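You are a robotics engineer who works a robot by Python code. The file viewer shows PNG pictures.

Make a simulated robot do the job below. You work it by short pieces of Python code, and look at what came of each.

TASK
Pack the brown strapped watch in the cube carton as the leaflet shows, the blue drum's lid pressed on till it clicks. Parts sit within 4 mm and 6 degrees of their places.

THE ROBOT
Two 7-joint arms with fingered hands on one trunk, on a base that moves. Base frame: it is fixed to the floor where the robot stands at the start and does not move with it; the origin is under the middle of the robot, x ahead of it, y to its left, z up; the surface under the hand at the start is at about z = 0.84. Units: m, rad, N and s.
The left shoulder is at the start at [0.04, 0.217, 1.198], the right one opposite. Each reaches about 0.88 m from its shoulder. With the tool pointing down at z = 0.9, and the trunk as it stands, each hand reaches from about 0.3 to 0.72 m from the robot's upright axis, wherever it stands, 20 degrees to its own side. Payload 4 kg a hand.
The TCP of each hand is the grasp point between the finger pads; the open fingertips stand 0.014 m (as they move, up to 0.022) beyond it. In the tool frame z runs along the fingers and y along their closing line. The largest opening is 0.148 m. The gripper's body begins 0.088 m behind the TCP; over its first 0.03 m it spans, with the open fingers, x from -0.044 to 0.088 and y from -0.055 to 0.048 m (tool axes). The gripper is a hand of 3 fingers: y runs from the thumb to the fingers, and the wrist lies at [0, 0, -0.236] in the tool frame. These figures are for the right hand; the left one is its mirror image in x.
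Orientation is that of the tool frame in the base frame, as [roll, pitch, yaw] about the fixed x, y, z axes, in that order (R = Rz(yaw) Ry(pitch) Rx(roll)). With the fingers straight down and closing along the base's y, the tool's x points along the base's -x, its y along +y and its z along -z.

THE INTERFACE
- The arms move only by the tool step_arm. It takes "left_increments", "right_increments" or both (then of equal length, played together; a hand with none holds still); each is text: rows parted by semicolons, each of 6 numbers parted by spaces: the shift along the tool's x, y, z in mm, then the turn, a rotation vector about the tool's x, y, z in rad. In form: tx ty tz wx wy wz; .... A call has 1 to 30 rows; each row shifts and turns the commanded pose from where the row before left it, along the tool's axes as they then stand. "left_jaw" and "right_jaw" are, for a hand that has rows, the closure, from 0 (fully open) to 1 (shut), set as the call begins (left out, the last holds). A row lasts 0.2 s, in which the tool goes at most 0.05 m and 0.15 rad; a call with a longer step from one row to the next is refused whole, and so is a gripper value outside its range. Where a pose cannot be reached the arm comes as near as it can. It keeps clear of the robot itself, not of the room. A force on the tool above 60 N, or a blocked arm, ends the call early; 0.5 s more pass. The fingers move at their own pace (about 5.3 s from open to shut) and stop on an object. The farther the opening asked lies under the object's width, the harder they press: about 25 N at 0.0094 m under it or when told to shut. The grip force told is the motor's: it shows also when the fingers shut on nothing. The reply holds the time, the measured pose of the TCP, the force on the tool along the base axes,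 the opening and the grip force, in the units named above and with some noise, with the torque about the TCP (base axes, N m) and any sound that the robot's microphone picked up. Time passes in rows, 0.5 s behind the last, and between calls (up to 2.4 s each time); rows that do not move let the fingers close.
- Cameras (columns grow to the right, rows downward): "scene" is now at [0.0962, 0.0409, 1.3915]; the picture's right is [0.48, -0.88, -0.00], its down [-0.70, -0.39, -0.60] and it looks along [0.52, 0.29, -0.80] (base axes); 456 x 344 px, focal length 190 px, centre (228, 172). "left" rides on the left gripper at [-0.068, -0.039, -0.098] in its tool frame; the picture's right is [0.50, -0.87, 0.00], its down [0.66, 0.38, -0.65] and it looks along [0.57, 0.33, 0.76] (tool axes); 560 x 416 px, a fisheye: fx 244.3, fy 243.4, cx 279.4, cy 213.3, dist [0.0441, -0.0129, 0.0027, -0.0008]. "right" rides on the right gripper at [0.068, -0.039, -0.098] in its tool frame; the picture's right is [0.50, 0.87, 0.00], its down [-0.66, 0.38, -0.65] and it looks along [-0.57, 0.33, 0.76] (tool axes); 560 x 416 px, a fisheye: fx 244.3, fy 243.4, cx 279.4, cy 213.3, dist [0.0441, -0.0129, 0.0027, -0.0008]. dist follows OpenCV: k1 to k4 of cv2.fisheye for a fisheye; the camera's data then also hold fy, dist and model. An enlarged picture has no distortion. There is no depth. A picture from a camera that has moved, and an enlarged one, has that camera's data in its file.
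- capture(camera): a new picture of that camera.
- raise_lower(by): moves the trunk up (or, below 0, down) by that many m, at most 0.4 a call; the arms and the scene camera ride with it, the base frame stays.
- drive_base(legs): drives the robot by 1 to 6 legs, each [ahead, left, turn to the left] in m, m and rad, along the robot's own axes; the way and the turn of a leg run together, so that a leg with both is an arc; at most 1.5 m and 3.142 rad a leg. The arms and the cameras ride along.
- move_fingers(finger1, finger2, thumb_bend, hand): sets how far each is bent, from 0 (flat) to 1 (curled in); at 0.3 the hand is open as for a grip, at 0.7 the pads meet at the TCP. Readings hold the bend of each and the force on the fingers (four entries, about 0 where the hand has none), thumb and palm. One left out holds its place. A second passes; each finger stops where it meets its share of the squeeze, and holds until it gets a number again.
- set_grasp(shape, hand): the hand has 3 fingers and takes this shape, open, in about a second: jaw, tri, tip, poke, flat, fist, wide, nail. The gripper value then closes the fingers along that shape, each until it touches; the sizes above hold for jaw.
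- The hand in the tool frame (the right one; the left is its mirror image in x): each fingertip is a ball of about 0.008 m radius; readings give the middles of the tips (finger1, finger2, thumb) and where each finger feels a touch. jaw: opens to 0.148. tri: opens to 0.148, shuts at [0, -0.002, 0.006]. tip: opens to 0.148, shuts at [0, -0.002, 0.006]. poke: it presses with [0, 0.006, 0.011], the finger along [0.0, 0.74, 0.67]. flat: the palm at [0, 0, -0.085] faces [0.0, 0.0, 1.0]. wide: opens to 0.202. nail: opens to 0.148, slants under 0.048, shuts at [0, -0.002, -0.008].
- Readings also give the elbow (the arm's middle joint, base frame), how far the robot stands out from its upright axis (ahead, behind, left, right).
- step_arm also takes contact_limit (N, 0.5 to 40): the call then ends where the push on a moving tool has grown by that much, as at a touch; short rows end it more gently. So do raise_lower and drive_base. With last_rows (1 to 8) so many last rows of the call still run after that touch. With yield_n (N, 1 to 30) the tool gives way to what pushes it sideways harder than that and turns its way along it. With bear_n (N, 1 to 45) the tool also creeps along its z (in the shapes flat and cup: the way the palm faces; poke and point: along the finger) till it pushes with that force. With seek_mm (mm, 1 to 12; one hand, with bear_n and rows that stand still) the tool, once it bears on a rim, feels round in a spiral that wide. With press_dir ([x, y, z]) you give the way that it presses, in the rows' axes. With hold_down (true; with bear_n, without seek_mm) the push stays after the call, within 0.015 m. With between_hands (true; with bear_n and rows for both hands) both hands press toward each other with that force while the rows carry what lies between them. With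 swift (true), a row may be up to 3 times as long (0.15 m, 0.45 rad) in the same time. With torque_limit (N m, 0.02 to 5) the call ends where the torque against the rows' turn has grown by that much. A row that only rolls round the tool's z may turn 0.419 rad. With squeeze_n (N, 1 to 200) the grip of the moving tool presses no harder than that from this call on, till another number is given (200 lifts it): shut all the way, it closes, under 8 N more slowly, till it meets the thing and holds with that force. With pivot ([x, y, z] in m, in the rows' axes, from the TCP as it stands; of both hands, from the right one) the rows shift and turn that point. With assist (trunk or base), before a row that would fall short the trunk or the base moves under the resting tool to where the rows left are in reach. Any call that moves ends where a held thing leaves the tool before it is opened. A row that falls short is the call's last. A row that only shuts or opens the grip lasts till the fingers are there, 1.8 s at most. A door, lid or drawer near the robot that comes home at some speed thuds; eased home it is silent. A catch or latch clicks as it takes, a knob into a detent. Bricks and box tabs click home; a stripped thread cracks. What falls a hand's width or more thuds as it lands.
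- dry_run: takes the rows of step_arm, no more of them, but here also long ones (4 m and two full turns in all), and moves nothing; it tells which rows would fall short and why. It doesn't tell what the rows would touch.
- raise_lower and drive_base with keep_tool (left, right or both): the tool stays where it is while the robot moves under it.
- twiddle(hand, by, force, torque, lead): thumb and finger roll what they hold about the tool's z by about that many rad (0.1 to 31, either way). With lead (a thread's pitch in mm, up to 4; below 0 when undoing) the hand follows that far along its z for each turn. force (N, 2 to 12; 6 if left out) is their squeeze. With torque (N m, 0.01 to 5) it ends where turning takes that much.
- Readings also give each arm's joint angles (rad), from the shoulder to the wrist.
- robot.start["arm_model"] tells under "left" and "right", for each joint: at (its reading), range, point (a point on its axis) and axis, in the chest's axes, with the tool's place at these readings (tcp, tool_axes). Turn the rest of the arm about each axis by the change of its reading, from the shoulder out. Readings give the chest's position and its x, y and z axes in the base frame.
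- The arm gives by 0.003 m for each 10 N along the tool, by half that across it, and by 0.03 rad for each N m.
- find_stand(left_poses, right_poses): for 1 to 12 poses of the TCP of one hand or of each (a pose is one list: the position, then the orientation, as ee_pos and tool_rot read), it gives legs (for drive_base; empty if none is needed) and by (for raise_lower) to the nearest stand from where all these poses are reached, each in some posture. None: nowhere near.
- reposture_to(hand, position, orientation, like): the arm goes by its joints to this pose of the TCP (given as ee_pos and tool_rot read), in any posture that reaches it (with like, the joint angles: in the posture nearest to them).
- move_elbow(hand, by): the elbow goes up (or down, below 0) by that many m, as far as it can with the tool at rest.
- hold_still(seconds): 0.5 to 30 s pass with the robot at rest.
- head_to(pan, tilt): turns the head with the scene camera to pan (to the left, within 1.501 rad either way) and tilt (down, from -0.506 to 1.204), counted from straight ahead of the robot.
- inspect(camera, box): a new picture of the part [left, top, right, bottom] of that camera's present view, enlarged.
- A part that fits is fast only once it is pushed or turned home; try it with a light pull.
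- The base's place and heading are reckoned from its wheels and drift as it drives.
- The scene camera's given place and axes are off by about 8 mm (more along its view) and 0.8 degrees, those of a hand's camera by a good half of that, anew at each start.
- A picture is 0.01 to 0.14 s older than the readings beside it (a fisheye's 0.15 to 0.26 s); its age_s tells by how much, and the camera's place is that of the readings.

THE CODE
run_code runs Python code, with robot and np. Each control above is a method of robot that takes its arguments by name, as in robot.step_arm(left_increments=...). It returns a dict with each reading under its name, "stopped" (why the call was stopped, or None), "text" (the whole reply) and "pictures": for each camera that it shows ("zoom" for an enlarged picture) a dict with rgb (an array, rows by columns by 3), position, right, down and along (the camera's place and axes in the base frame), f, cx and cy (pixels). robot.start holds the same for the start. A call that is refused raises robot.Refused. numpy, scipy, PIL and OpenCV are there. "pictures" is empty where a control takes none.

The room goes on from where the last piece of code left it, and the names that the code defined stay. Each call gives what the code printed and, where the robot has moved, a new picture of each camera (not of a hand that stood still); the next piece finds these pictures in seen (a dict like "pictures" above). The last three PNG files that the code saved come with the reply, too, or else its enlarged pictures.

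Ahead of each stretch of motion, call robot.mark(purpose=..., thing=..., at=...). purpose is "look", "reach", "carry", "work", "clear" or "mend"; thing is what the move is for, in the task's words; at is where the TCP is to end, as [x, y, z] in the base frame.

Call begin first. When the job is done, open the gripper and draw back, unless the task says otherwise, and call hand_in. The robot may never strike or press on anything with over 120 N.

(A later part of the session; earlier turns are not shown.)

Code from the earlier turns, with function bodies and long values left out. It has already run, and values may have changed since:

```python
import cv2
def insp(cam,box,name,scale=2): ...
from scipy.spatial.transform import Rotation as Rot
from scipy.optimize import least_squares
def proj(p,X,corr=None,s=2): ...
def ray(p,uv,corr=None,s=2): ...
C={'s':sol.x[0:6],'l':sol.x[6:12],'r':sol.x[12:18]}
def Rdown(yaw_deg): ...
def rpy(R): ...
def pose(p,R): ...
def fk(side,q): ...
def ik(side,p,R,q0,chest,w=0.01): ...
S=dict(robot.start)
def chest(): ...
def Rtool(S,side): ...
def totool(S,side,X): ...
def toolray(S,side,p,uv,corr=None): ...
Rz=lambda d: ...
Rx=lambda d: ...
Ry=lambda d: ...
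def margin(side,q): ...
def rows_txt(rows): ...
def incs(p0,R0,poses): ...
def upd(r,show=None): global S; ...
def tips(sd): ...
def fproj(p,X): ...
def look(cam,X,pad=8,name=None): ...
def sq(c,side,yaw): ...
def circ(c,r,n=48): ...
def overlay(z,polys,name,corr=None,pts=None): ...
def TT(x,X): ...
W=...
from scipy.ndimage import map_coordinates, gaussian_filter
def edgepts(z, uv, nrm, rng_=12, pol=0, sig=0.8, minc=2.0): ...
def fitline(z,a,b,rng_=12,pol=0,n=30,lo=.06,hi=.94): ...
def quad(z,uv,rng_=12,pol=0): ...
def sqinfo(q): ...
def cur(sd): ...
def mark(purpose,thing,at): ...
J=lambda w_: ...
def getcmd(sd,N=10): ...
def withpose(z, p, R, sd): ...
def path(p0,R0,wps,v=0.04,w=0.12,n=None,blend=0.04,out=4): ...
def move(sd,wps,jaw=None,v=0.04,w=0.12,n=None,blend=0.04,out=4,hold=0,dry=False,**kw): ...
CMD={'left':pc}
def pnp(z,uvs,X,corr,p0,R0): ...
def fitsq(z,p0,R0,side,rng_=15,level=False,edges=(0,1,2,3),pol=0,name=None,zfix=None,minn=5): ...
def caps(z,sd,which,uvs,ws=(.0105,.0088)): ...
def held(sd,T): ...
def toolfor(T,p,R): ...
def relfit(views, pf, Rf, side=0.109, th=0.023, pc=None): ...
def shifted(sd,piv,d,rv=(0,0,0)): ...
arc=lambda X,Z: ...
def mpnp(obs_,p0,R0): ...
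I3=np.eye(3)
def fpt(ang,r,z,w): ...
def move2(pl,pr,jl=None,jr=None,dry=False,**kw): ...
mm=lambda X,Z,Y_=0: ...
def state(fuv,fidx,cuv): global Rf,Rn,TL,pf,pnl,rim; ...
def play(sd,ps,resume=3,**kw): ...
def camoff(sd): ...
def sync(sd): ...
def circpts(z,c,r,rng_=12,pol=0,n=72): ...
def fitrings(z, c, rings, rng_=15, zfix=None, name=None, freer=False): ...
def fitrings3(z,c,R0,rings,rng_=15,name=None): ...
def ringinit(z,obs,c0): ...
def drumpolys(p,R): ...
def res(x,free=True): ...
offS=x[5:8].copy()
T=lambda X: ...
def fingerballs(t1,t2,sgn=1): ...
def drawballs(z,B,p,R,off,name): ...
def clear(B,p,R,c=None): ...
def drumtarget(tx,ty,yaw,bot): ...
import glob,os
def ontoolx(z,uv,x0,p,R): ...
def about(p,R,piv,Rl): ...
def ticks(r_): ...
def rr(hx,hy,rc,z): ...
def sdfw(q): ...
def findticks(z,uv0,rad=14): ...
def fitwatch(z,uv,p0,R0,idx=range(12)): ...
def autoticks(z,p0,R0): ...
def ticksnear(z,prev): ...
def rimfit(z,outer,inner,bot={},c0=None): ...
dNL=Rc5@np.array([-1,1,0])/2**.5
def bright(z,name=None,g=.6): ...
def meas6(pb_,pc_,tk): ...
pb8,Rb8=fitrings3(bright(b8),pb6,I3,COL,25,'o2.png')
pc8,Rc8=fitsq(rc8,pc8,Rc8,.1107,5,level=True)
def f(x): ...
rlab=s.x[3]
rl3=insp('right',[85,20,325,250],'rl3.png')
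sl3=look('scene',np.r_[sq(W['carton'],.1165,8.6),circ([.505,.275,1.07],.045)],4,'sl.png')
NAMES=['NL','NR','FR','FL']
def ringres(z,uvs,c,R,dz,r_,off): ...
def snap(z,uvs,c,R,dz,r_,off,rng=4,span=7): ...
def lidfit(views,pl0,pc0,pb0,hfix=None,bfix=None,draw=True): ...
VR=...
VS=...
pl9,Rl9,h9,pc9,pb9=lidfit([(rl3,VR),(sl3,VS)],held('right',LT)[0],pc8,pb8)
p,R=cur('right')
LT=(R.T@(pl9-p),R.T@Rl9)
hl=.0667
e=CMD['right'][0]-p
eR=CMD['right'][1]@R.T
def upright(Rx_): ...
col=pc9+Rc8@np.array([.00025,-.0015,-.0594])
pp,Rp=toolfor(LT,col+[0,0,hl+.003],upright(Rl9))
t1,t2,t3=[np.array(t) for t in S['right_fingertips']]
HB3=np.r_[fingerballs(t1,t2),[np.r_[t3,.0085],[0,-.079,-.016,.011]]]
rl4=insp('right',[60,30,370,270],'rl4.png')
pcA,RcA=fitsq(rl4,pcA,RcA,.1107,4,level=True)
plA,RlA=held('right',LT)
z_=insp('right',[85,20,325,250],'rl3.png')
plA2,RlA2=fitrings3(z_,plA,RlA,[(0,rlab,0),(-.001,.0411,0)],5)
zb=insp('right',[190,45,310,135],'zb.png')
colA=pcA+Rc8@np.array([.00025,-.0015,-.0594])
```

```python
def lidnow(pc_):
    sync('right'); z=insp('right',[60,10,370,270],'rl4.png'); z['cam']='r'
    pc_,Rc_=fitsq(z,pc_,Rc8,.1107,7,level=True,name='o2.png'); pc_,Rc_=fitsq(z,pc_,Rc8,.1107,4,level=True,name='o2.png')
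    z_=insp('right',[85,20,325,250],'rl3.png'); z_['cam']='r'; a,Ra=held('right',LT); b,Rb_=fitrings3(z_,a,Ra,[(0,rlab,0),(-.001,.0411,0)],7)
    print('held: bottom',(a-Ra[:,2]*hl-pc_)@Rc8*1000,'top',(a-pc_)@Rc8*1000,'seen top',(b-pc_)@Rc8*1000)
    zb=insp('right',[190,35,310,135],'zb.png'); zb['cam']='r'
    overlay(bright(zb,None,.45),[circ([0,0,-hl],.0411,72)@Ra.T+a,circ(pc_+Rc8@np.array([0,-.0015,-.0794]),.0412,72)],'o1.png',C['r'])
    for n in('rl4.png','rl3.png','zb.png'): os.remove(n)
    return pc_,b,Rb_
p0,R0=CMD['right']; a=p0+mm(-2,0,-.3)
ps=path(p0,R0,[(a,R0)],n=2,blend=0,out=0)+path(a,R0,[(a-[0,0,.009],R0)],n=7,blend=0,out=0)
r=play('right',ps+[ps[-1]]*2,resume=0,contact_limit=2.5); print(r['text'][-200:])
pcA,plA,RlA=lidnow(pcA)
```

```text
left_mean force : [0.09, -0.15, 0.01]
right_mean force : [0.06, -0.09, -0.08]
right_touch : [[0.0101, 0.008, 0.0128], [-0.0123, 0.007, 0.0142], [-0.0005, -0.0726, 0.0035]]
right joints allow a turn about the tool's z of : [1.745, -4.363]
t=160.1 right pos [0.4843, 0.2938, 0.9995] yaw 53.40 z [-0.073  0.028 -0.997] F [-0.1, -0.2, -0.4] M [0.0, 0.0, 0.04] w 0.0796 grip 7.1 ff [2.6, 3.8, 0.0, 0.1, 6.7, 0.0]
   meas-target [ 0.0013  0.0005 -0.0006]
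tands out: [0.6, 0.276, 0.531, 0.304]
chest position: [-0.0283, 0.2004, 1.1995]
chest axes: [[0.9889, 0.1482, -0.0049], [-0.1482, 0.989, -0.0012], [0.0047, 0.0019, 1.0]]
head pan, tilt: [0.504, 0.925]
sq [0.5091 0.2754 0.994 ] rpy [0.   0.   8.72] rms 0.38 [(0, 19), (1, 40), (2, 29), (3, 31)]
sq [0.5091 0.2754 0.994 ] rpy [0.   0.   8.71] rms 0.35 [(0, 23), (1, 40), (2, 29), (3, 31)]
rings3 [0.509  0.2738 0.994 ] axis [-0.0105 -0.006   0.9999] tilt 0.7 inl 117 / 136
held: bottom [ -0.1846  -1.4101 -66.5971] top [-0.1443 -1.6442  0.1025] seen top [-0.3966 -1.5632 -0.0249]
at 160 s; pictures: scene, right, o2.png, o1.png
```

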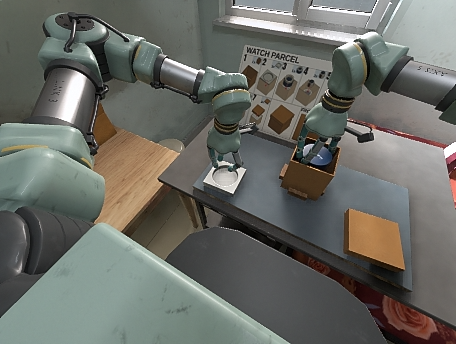

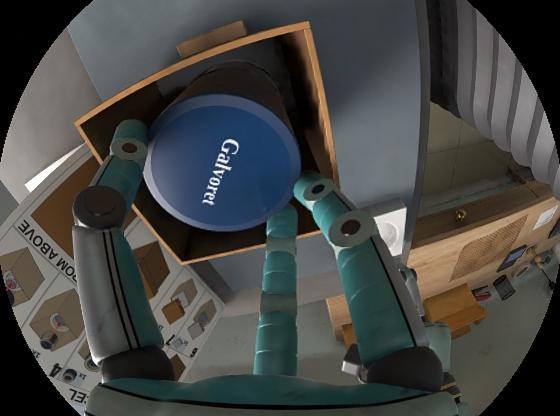

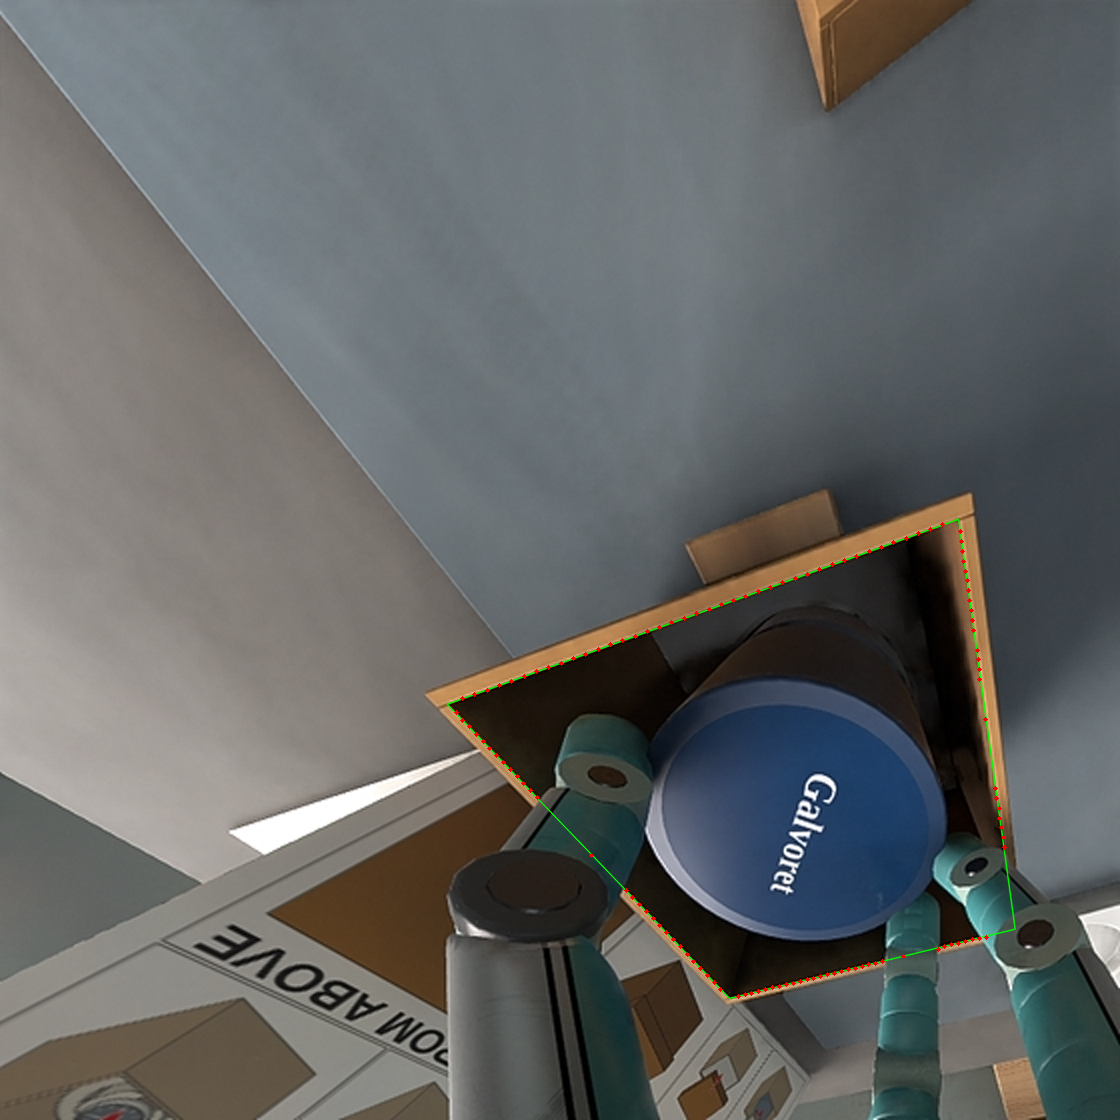

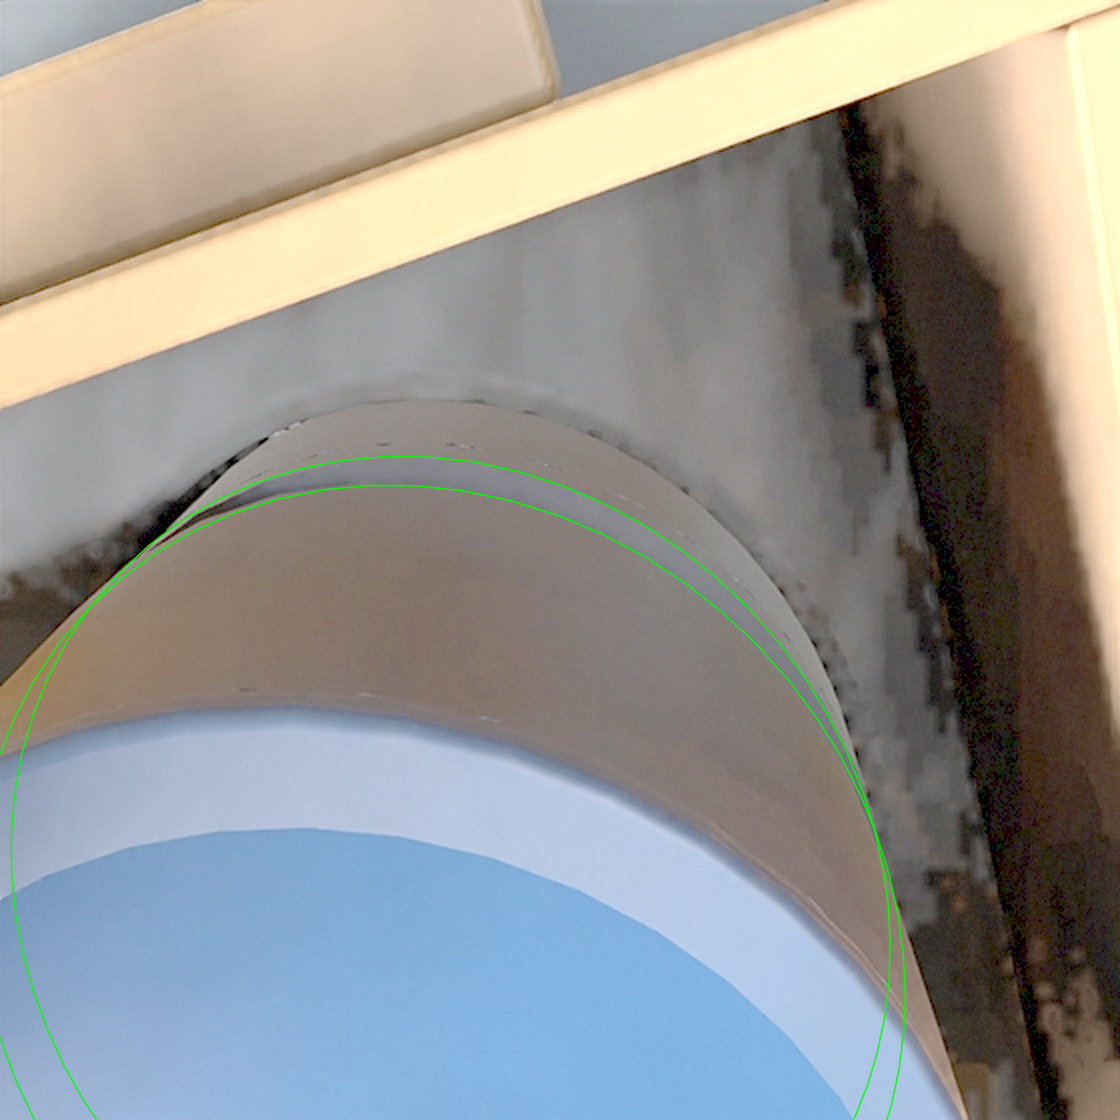

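```python
p0,R0=CMD['right']; a=p0+mm(2,-3,1.7)
mark('work','blue drum lid',a-[0,0,.011])
ps=path(p0,R0,[(a,R0)],n=3,blend=0,out=0)+path(a,R0,[(a-[0,0,.011],R0)],n=8,blend=0,out=0)
r=play('right',ps+[ps[-1]]*2,resume=0,contact_limit=3); print([l for l in r['text'].splitlines() if 'sound' in l or 'click' in l])
pcA,plA,RlA=lidnow(pcA)
sl4=look('scene',np.r_[sq(W['carton'],.1165,8.6),circ([.505,.275,1.01],.045)],4,'sl.png')
```

```text
STOPPED: stopped in row 13 (right hand): the force on the tool changed by as much as was asked; the commanded pose now lies on the row's line, as far along as the tool got
left_mean force : [-0.04, 0.41, 0.15]
right_mean force : [0.45, -0.4, 2.2]
right_touch : [[0.01, 0.0075, 0.0136], [-0.0124, 0.007, 0.0142], [0.0003, -0.0731, 0.0032]]
right joints allow a turn about the tool's z of : [2.094, -4.363]
stopped in row 13 (right hand) : the force on the tool changed by as much as was asked; the commanded pose now lies on the row's line, as far along as the tool got
t=163.4 right pos [0.4844, 0.2951, 0.9867] yaw 53.40 z [-0.073  0.028 -0.997] F [0.8, -0.6, 1.6] M [0.02, -0.03, -0.05] w 0.0796 grip 6.9 ff [2.5, 4.8, 0.0, 0.0, 7.0, 0.1]
   meas-target [-0.0003 -0.0002  0.0006]
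[]
sq [0.5099 0.2754 0.9932] rpy [0.   0.   8.73] rms 0.31 [(0, 28), (1, 40), (2, 31), (3, 31)]
sq [0.5099 0.2754 0.9932] rpy [0.   0.   8.72] rms 0.31 [(0, 27), (1, 40), (2, 32), (3, 31)]
rings3 [0.5109 0.2751 0.9814] axis [-0.0067 -0.0039  1.    ] tilt 0.4 inl 112 / 137
held: bottom [  1.2205  -0.3525 -78.6194] top [  1.183   -0.5913 -11.9198] seen top [  0.9654  -0.54   -11.7188]
at 163 s; pictures: scene, right, o2.png, o1.png, sl.png
```

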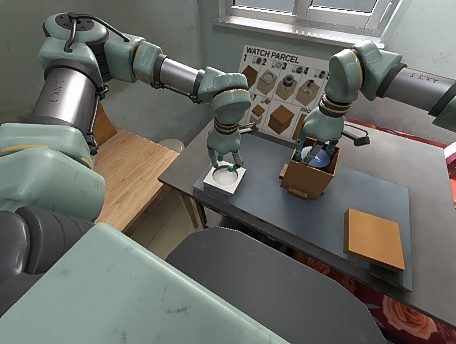

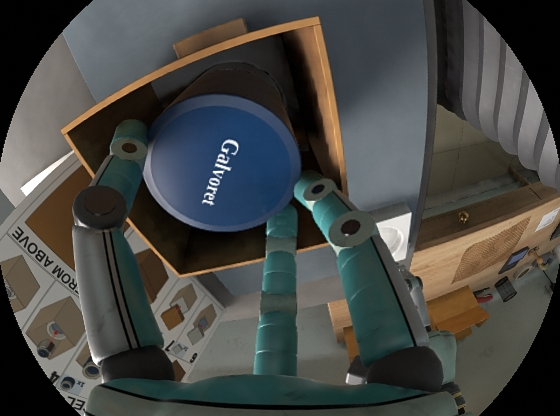

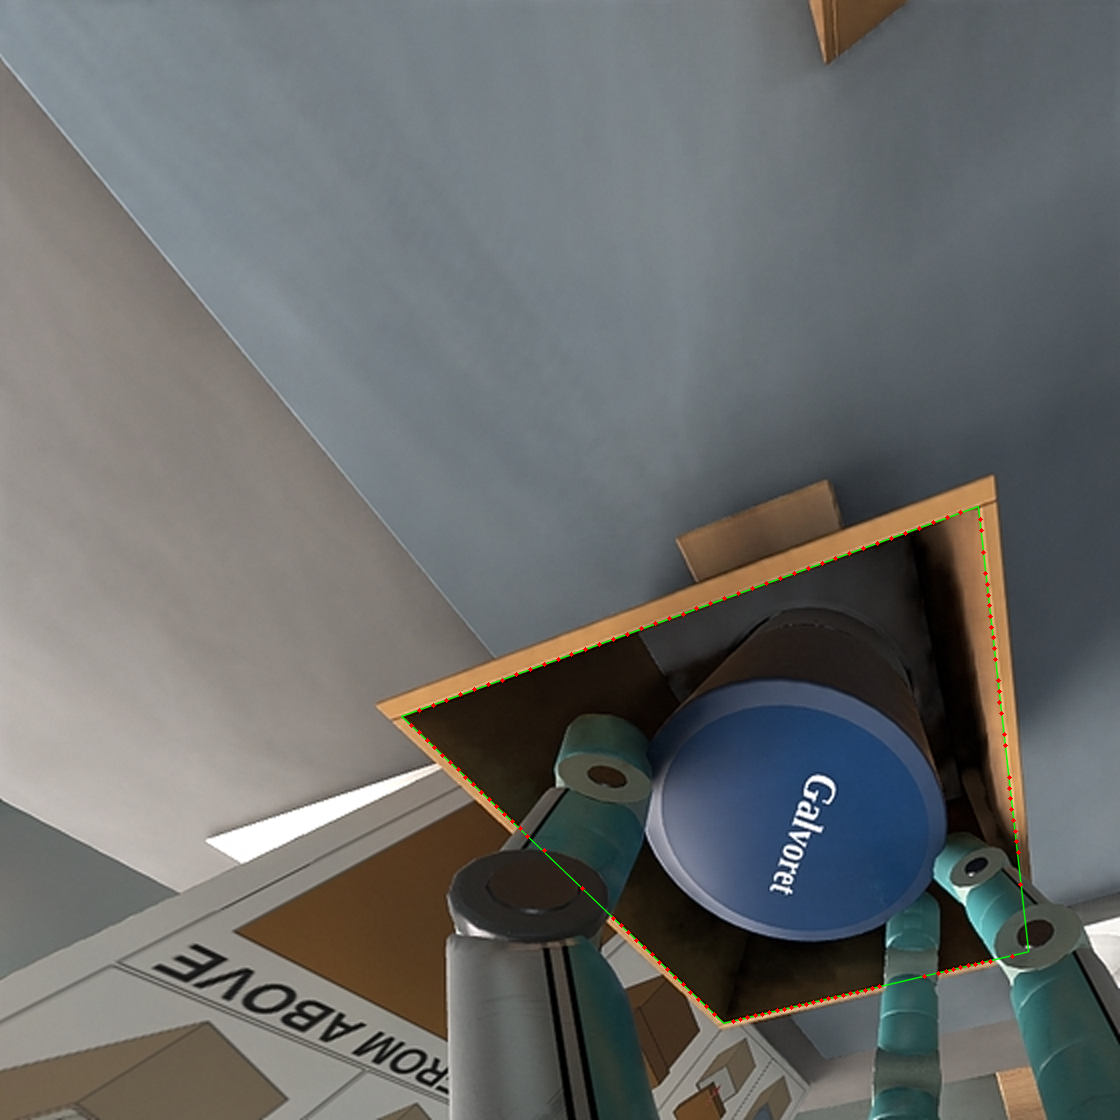

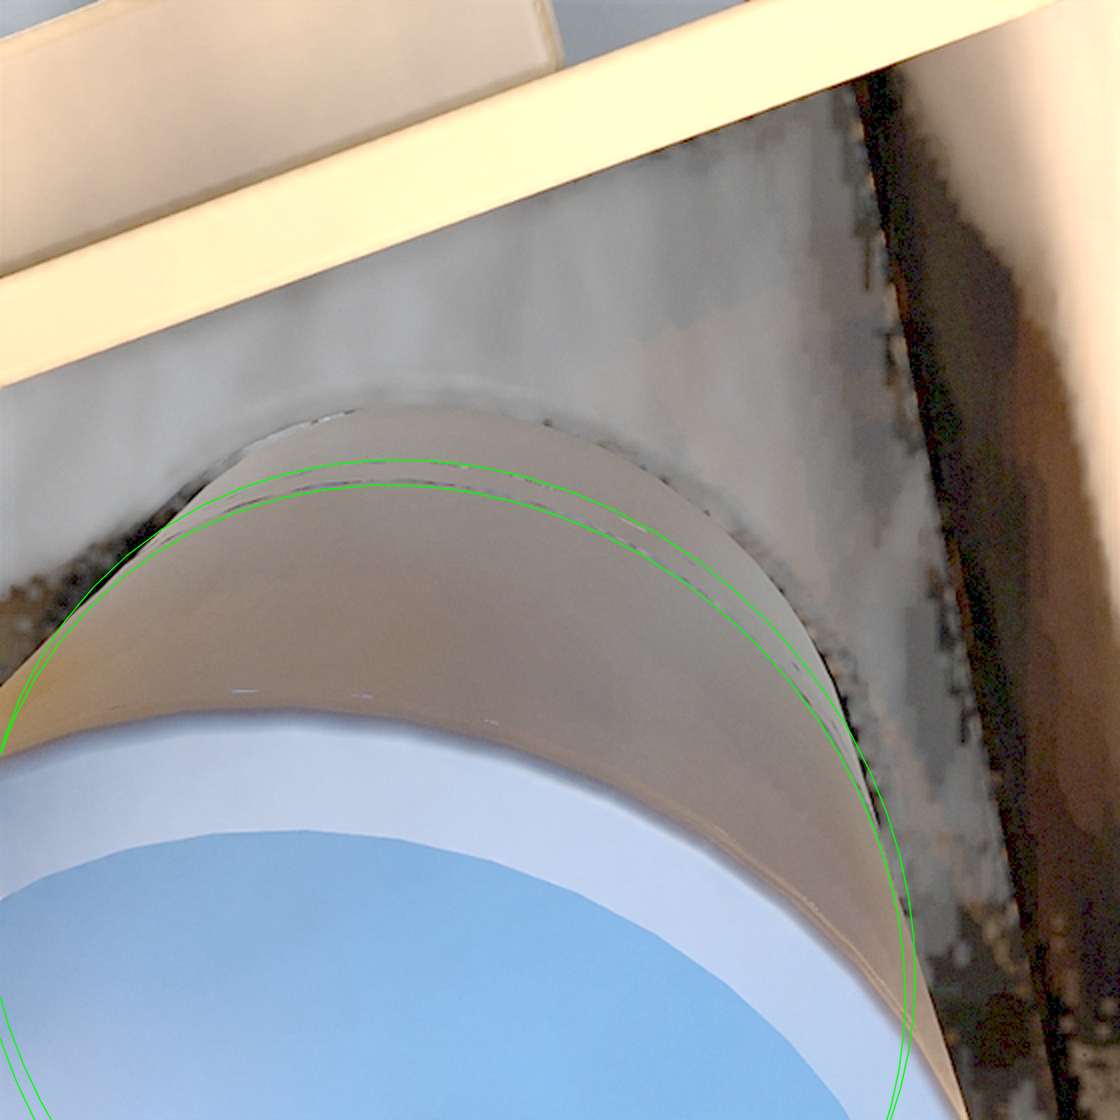

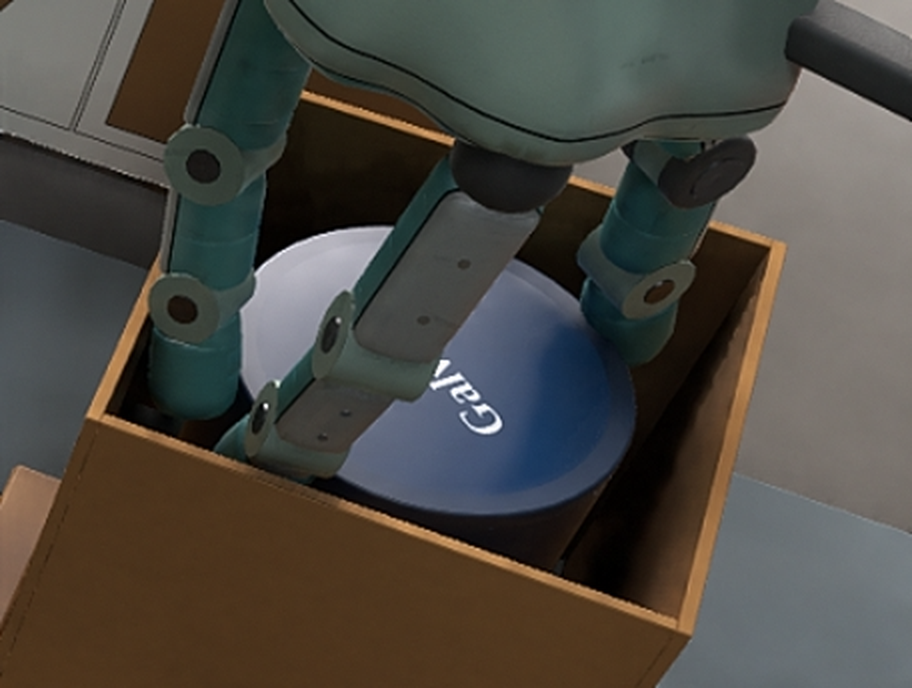

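```python
CMD['right']=getcmd('right'); p0,R0=CMD['right']; print(p0,cur('right')[0])
mark('work','blue drum lid',p0-[0,0,.002])
ps=path(p0,R0,[(p0-[0,0,.005],R0)],n=5,blend=0,out=0)
r=play('right',ps+[ps[-1]]*2,resume=0,contact_limit=16); print(S['right_fingertips'])
pcA,plA,RlA=lidnow(pcA)
```

```text
cmd right [0.4851 0.295  0.9873] fit 0.0006 meas-cmd [-0.     -0.0007 -0.0001] [-0.0017 -0.0006  0.0012]
[0.4851 0.295  0.9873] [0.4851 0.2943 0.9872]
left_mean force : [0.29, -0.12, -0.02]
right_mean force : [-0.54, 0.17, 2.33]
right_touch : [[0.0086, 0.0058, 0.0129], [-0.0116, 0.0051, 0.0141], [-0.0011, -0.0736, -0.0013]]
right joints allow a turn about the tool's z of : [2.094, -4.363]
t=165.4 right pos [0.4864, 0.2931, 0.9825] yaw 53.46 z [-0.071  0.026 -0.997] F [0.2, -0.6, 3.0] M [-0.1, -0.13, -0.04] w 0.0801 grip 4.9 ff [1.9, 3.0, 0.0, 0.0, 5.2, 0.0]
   meas-target [ 0.0013 -0.0019  0.0002]
[[0.0111, 0.0117, 0.0134], [-0.0134, 0.0118, 0.0147], [0.0004, -0.0819, 0.0048]]
sq [0.5111 0.2744 0.9938] rpy [0.   0.   8.68] rms 0.30 [(0, 26), (1, 40), (2, 29), (3, 31)]
sq [0.5112 0.2744 0.9938] rpy [0.   0.   8.66] rms 0.51 [(0, 26), (1, 40), (2, 29), (3, 31)]
rings3 [0.5141 0.2747 0.9763] axis [ 0.041  -0.0613  0.9973] tilt 4.2 inl 78 / 101
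held: bottom [  0.9712  -0.7257 -83.6675] top [  0.7901  -0.8179 -16.9678] seen top [  2.914   -0.1172 -17.4307]
at 165 s; pictures: scene, right, o2.png, o1.png
```

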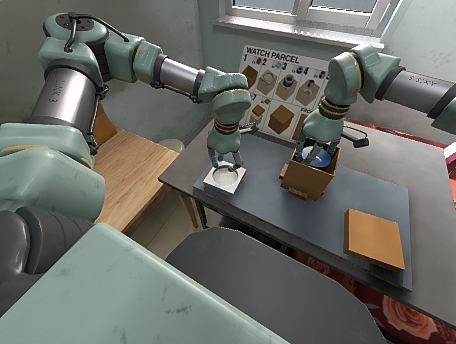

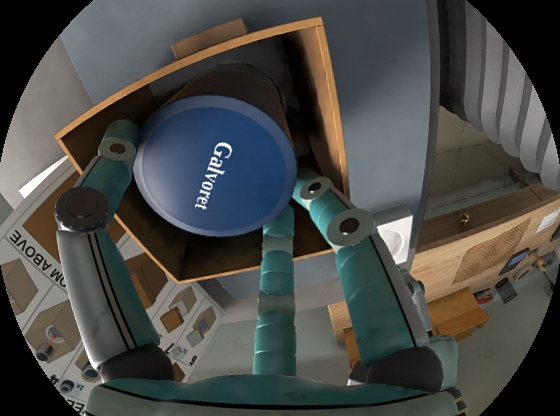

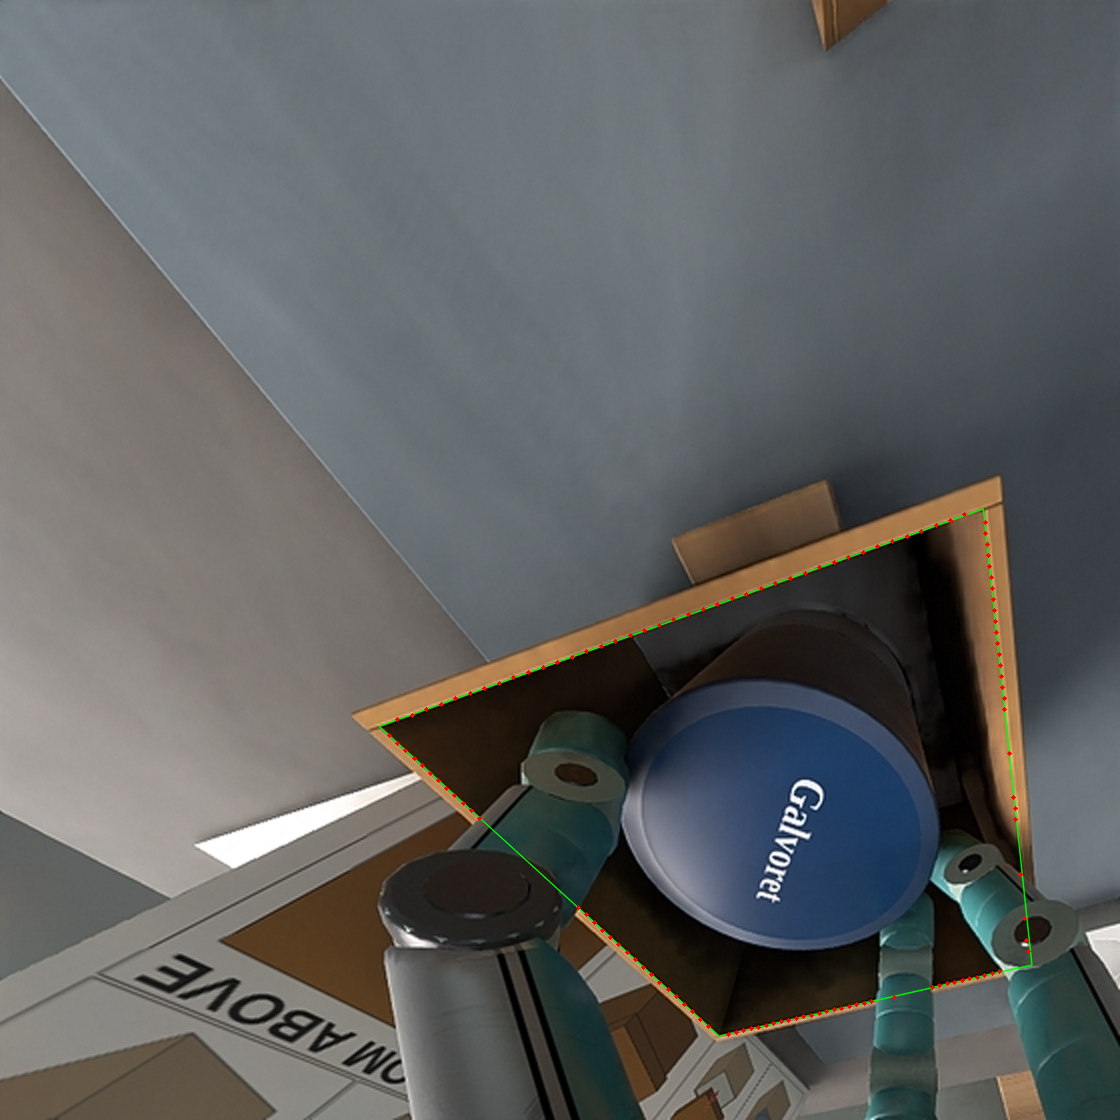

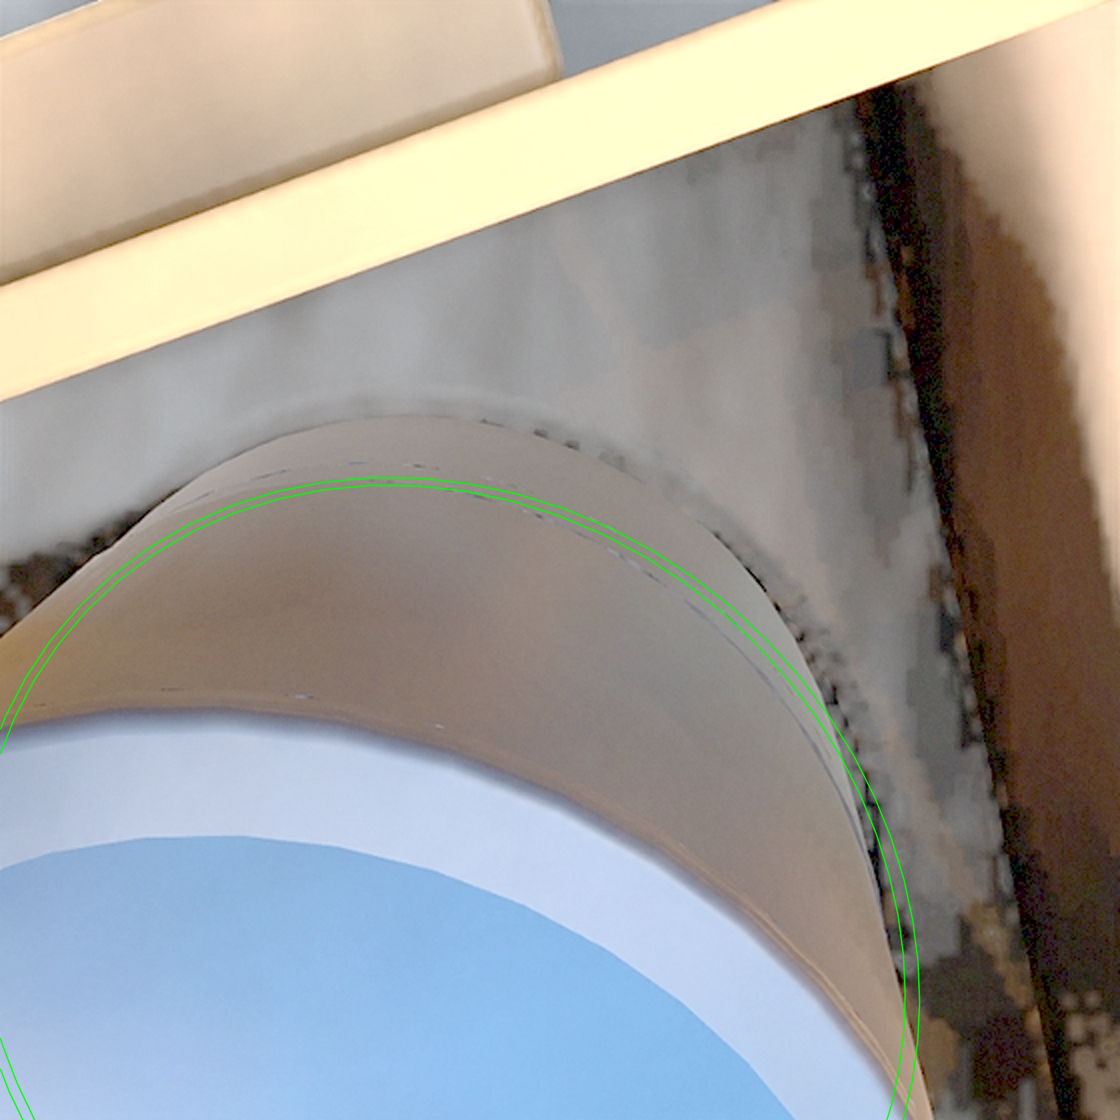

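```python
def lidlevel(z,c0,rng=(40,15,6,4),name=None,rings=((0,None),)):
    corr=C[z['cam']]; x=np.array(c0,float); zb=bright(z)
    # coarse search on edge strength along label and outer rings
    g=cv2.GaussianBlur(cv2.resize(z['rgb'],None,fx=2,fy=2).astype(np.float32),(0,0),2); gm=np.sqrt((cv2.Sobel(g,-1,1,0)**2+cv2.Sobel(g,-1,0,1)**2).sum(2)); gm=np.minimum(gm,25)
    def score(c):
        uv=proj(z,np.r_[circ(c,rlab,60),circ(c-[0,0,.001],.0411,60)],corr); return map_coordinates(gm,[uv[:,1],uv[:,0]],order=1,mode='constant').mean()
    G=[x+np.array([a,b,c])*1e-3 for a in np.arange(-6,6.1,.6) for b in np.arange(-6,6.1,.6) for c in np.arange(-3,3.1,1)]
    x=max(G,key=score); return fitrings3(z,x,I3,[(0,rlab,0),(-.001,.0411,0)],5,name)
z_=insp('right',[85,20,325,250],'rl3.png'); z_['cam']='r'; os.remove('rl3.png')
plA,RlA=lidlevel(z_,pcA+mm(2,-12,-1.5),name='o1.png'); print((plA-pcA)@Rc8*1000)
t1,t2,t3=[np.array(t) for t in S['right_fingertips']]; HB3=np.r_[fingerballs(t1,t2),[np.r_[t3,.0085],[0,-.081,-.016,.011]]]
print(np.round(clear(HB3,*cur('right'),pcA)*1000,1))
sl4=look('scene',np.r_[sq(W['carton'],.1165,8.6),circ([.505,.275,1.01],.045)],4,'sl.png')
```

```text
rings3 [0.5144 0.2722 0.9819] axis [ 0.0018 -0.0073  1.    ] tilt 0.4 inl 115 / 139
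[  2.8942  -2.6555 -11.8214]
[ 7.8  6.   3.9  5.3 14.7 26.1 35.5 45.1 54.9 63.7  6.4  4.6  2.4  3.  12.6 24.2 33.8 43.6 53.4 62.3 11.   8.3]
at 165 s; pictures: o1.png, sl.png
```

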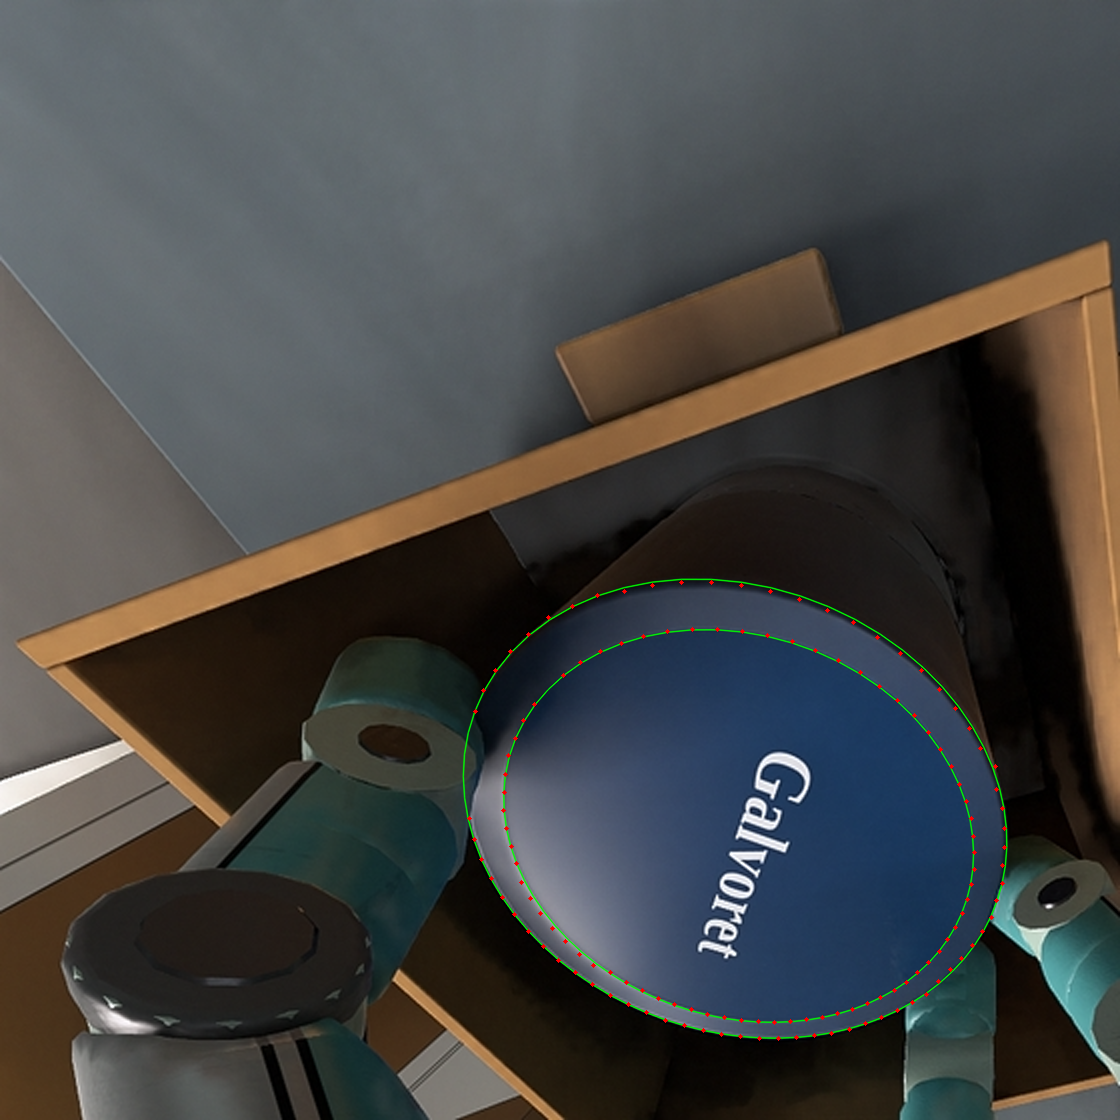

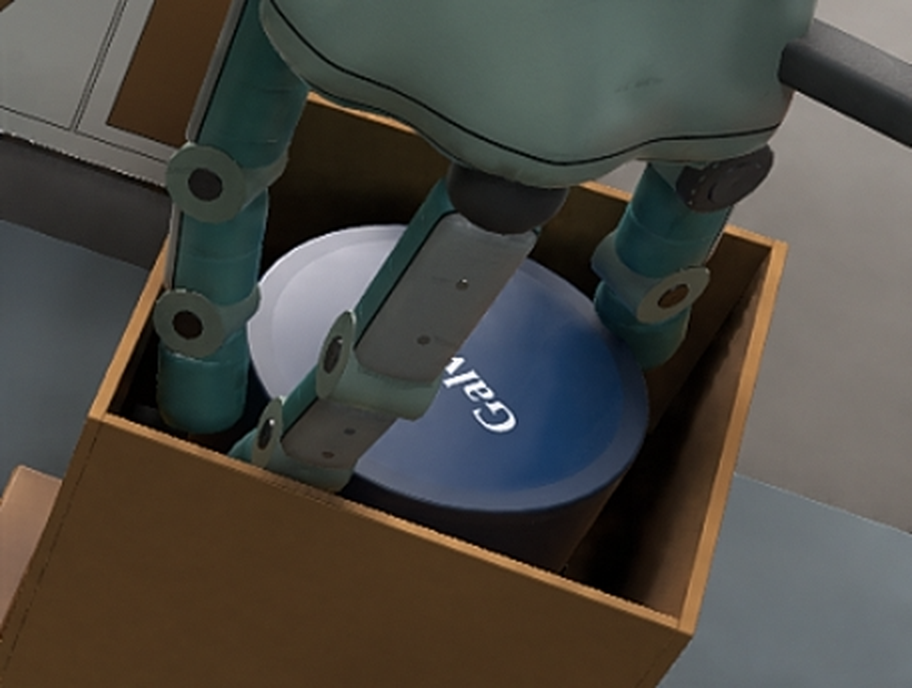

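```python
mark('work','blue drum lid',CMD['right'][0]+dNL*.006)
r=upd(robot.move_fingers(thumb_bend=0.322,hand='right'),'right'); print(S['right_fingertips'])
p0,R0=CMD['right']; ps=path(p0,R0,[(p0+dNL*.0055+[0,0,.001],R0)],n=4,blend=0,out=0)
r=play('right',ps+[ps[-1]]*2,resume=0); print(S['right_fingertips'])
def lidnow(pc_,guess):
    sync('right'); z=insp('right',[50,5,380,290],'rl4.png'); z['cam']='r'
    pc_,Rc_=fitsq(z,pc_,Rc8,.1107,7,level=True); pc_,Rc_=fitsq(z,pc_,Rc8,.1107,4,level=True,name='o2.png')
    z_=look('right',circ(pc_+guess,.045),6); b,Rb_=lidlevel(z_,pc_+guess,name='o1.png'); print('top',(b-pc_)@Rc8*1000); os.remove('rl4.png')
    return pc_,b,Rb_
pcA,plA,RlA=lidnow(pcA,mm(1,-12,-1))
sl4=look('scene',np.r_[sq(W['carton'],.1165,8.6),circ([.505,.275,1.01],.045)],4,'sl.png')
```

```text
left_mean force : [0.08, -0.09, -0.01]
right_mean force : [-0.42, 0.63, 2.58]
right_touch : [[0.0094, 0.0026, 0.0128], [-0.0101, 0.0035, 0.0134], None]
t=166.3 right pos [0.4841, 0.2937, 0.9826] yaw 53.52 z [-0.072  0.027 -0.997] F [-0.2, 1.7, 0.9] M [0.06, 0.05, 0.02] w 0.0861 grip 1.1 ff [0.4, 1.2, 0.0, 0.0, 0.0, 0.0]
[[0.0108, 0.0097, 0.0134], [-0.0122, 0.0087, 0.0146], [0.0002, -0.0897, 0.0023]]
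left_mean force : [-0.15, -0.22, 0.07]
right_mean force : [0.59, -0.35, -0.02]
right_touch : [[0.0074, 0.003, 0.0125], [-0.0108, 0.0017, 0.0125], [-0.0011, -0.0785, -0.0007]]
right joints allow a turn about the tool's z of : [1.92, -4.363]
t=167.9 right pos [0.4809, 0.2973, 0.9829] yaw 53.52 z [-0.07   0.027 -0.997] F [1.1, -1.9, 0.8] M [-0.08, -0.09, 0.0] w 0.0835 grip 3.0 ff [0.5, 2.4, 0.0, 0.1, 3.4, 0.0]
   meas-target [ 0.0002 -0.0009 -0.0004]
[[0.0102, 0.0097, 0.0126], [-0.0118, 0.0079, 0.014], [0.0001, -0.0868, 0.0039]]
sq [0.5106 0.2745 0.9941] rpy [0.   0.   8.64] rms 2.09 [(0, 21), (1, 40), (2, 28), (3, 31)]
sq [0.5107 0.2745 0.9941] rpy [0.   0.   8.63] rms 2.15 [(0, 22), (1, 40), (2, 29), (3, 32)]
rings3 [0.5125 0.2747 0.9826] axis [ 0.0023 -0.0204  0.9998] tilt 1.2 inl 132 / 136
top [  1.8544  -0.1527 -11.4382]
at 168 s; pictures: scene, right, o2.png, o1.png, sl.png
```

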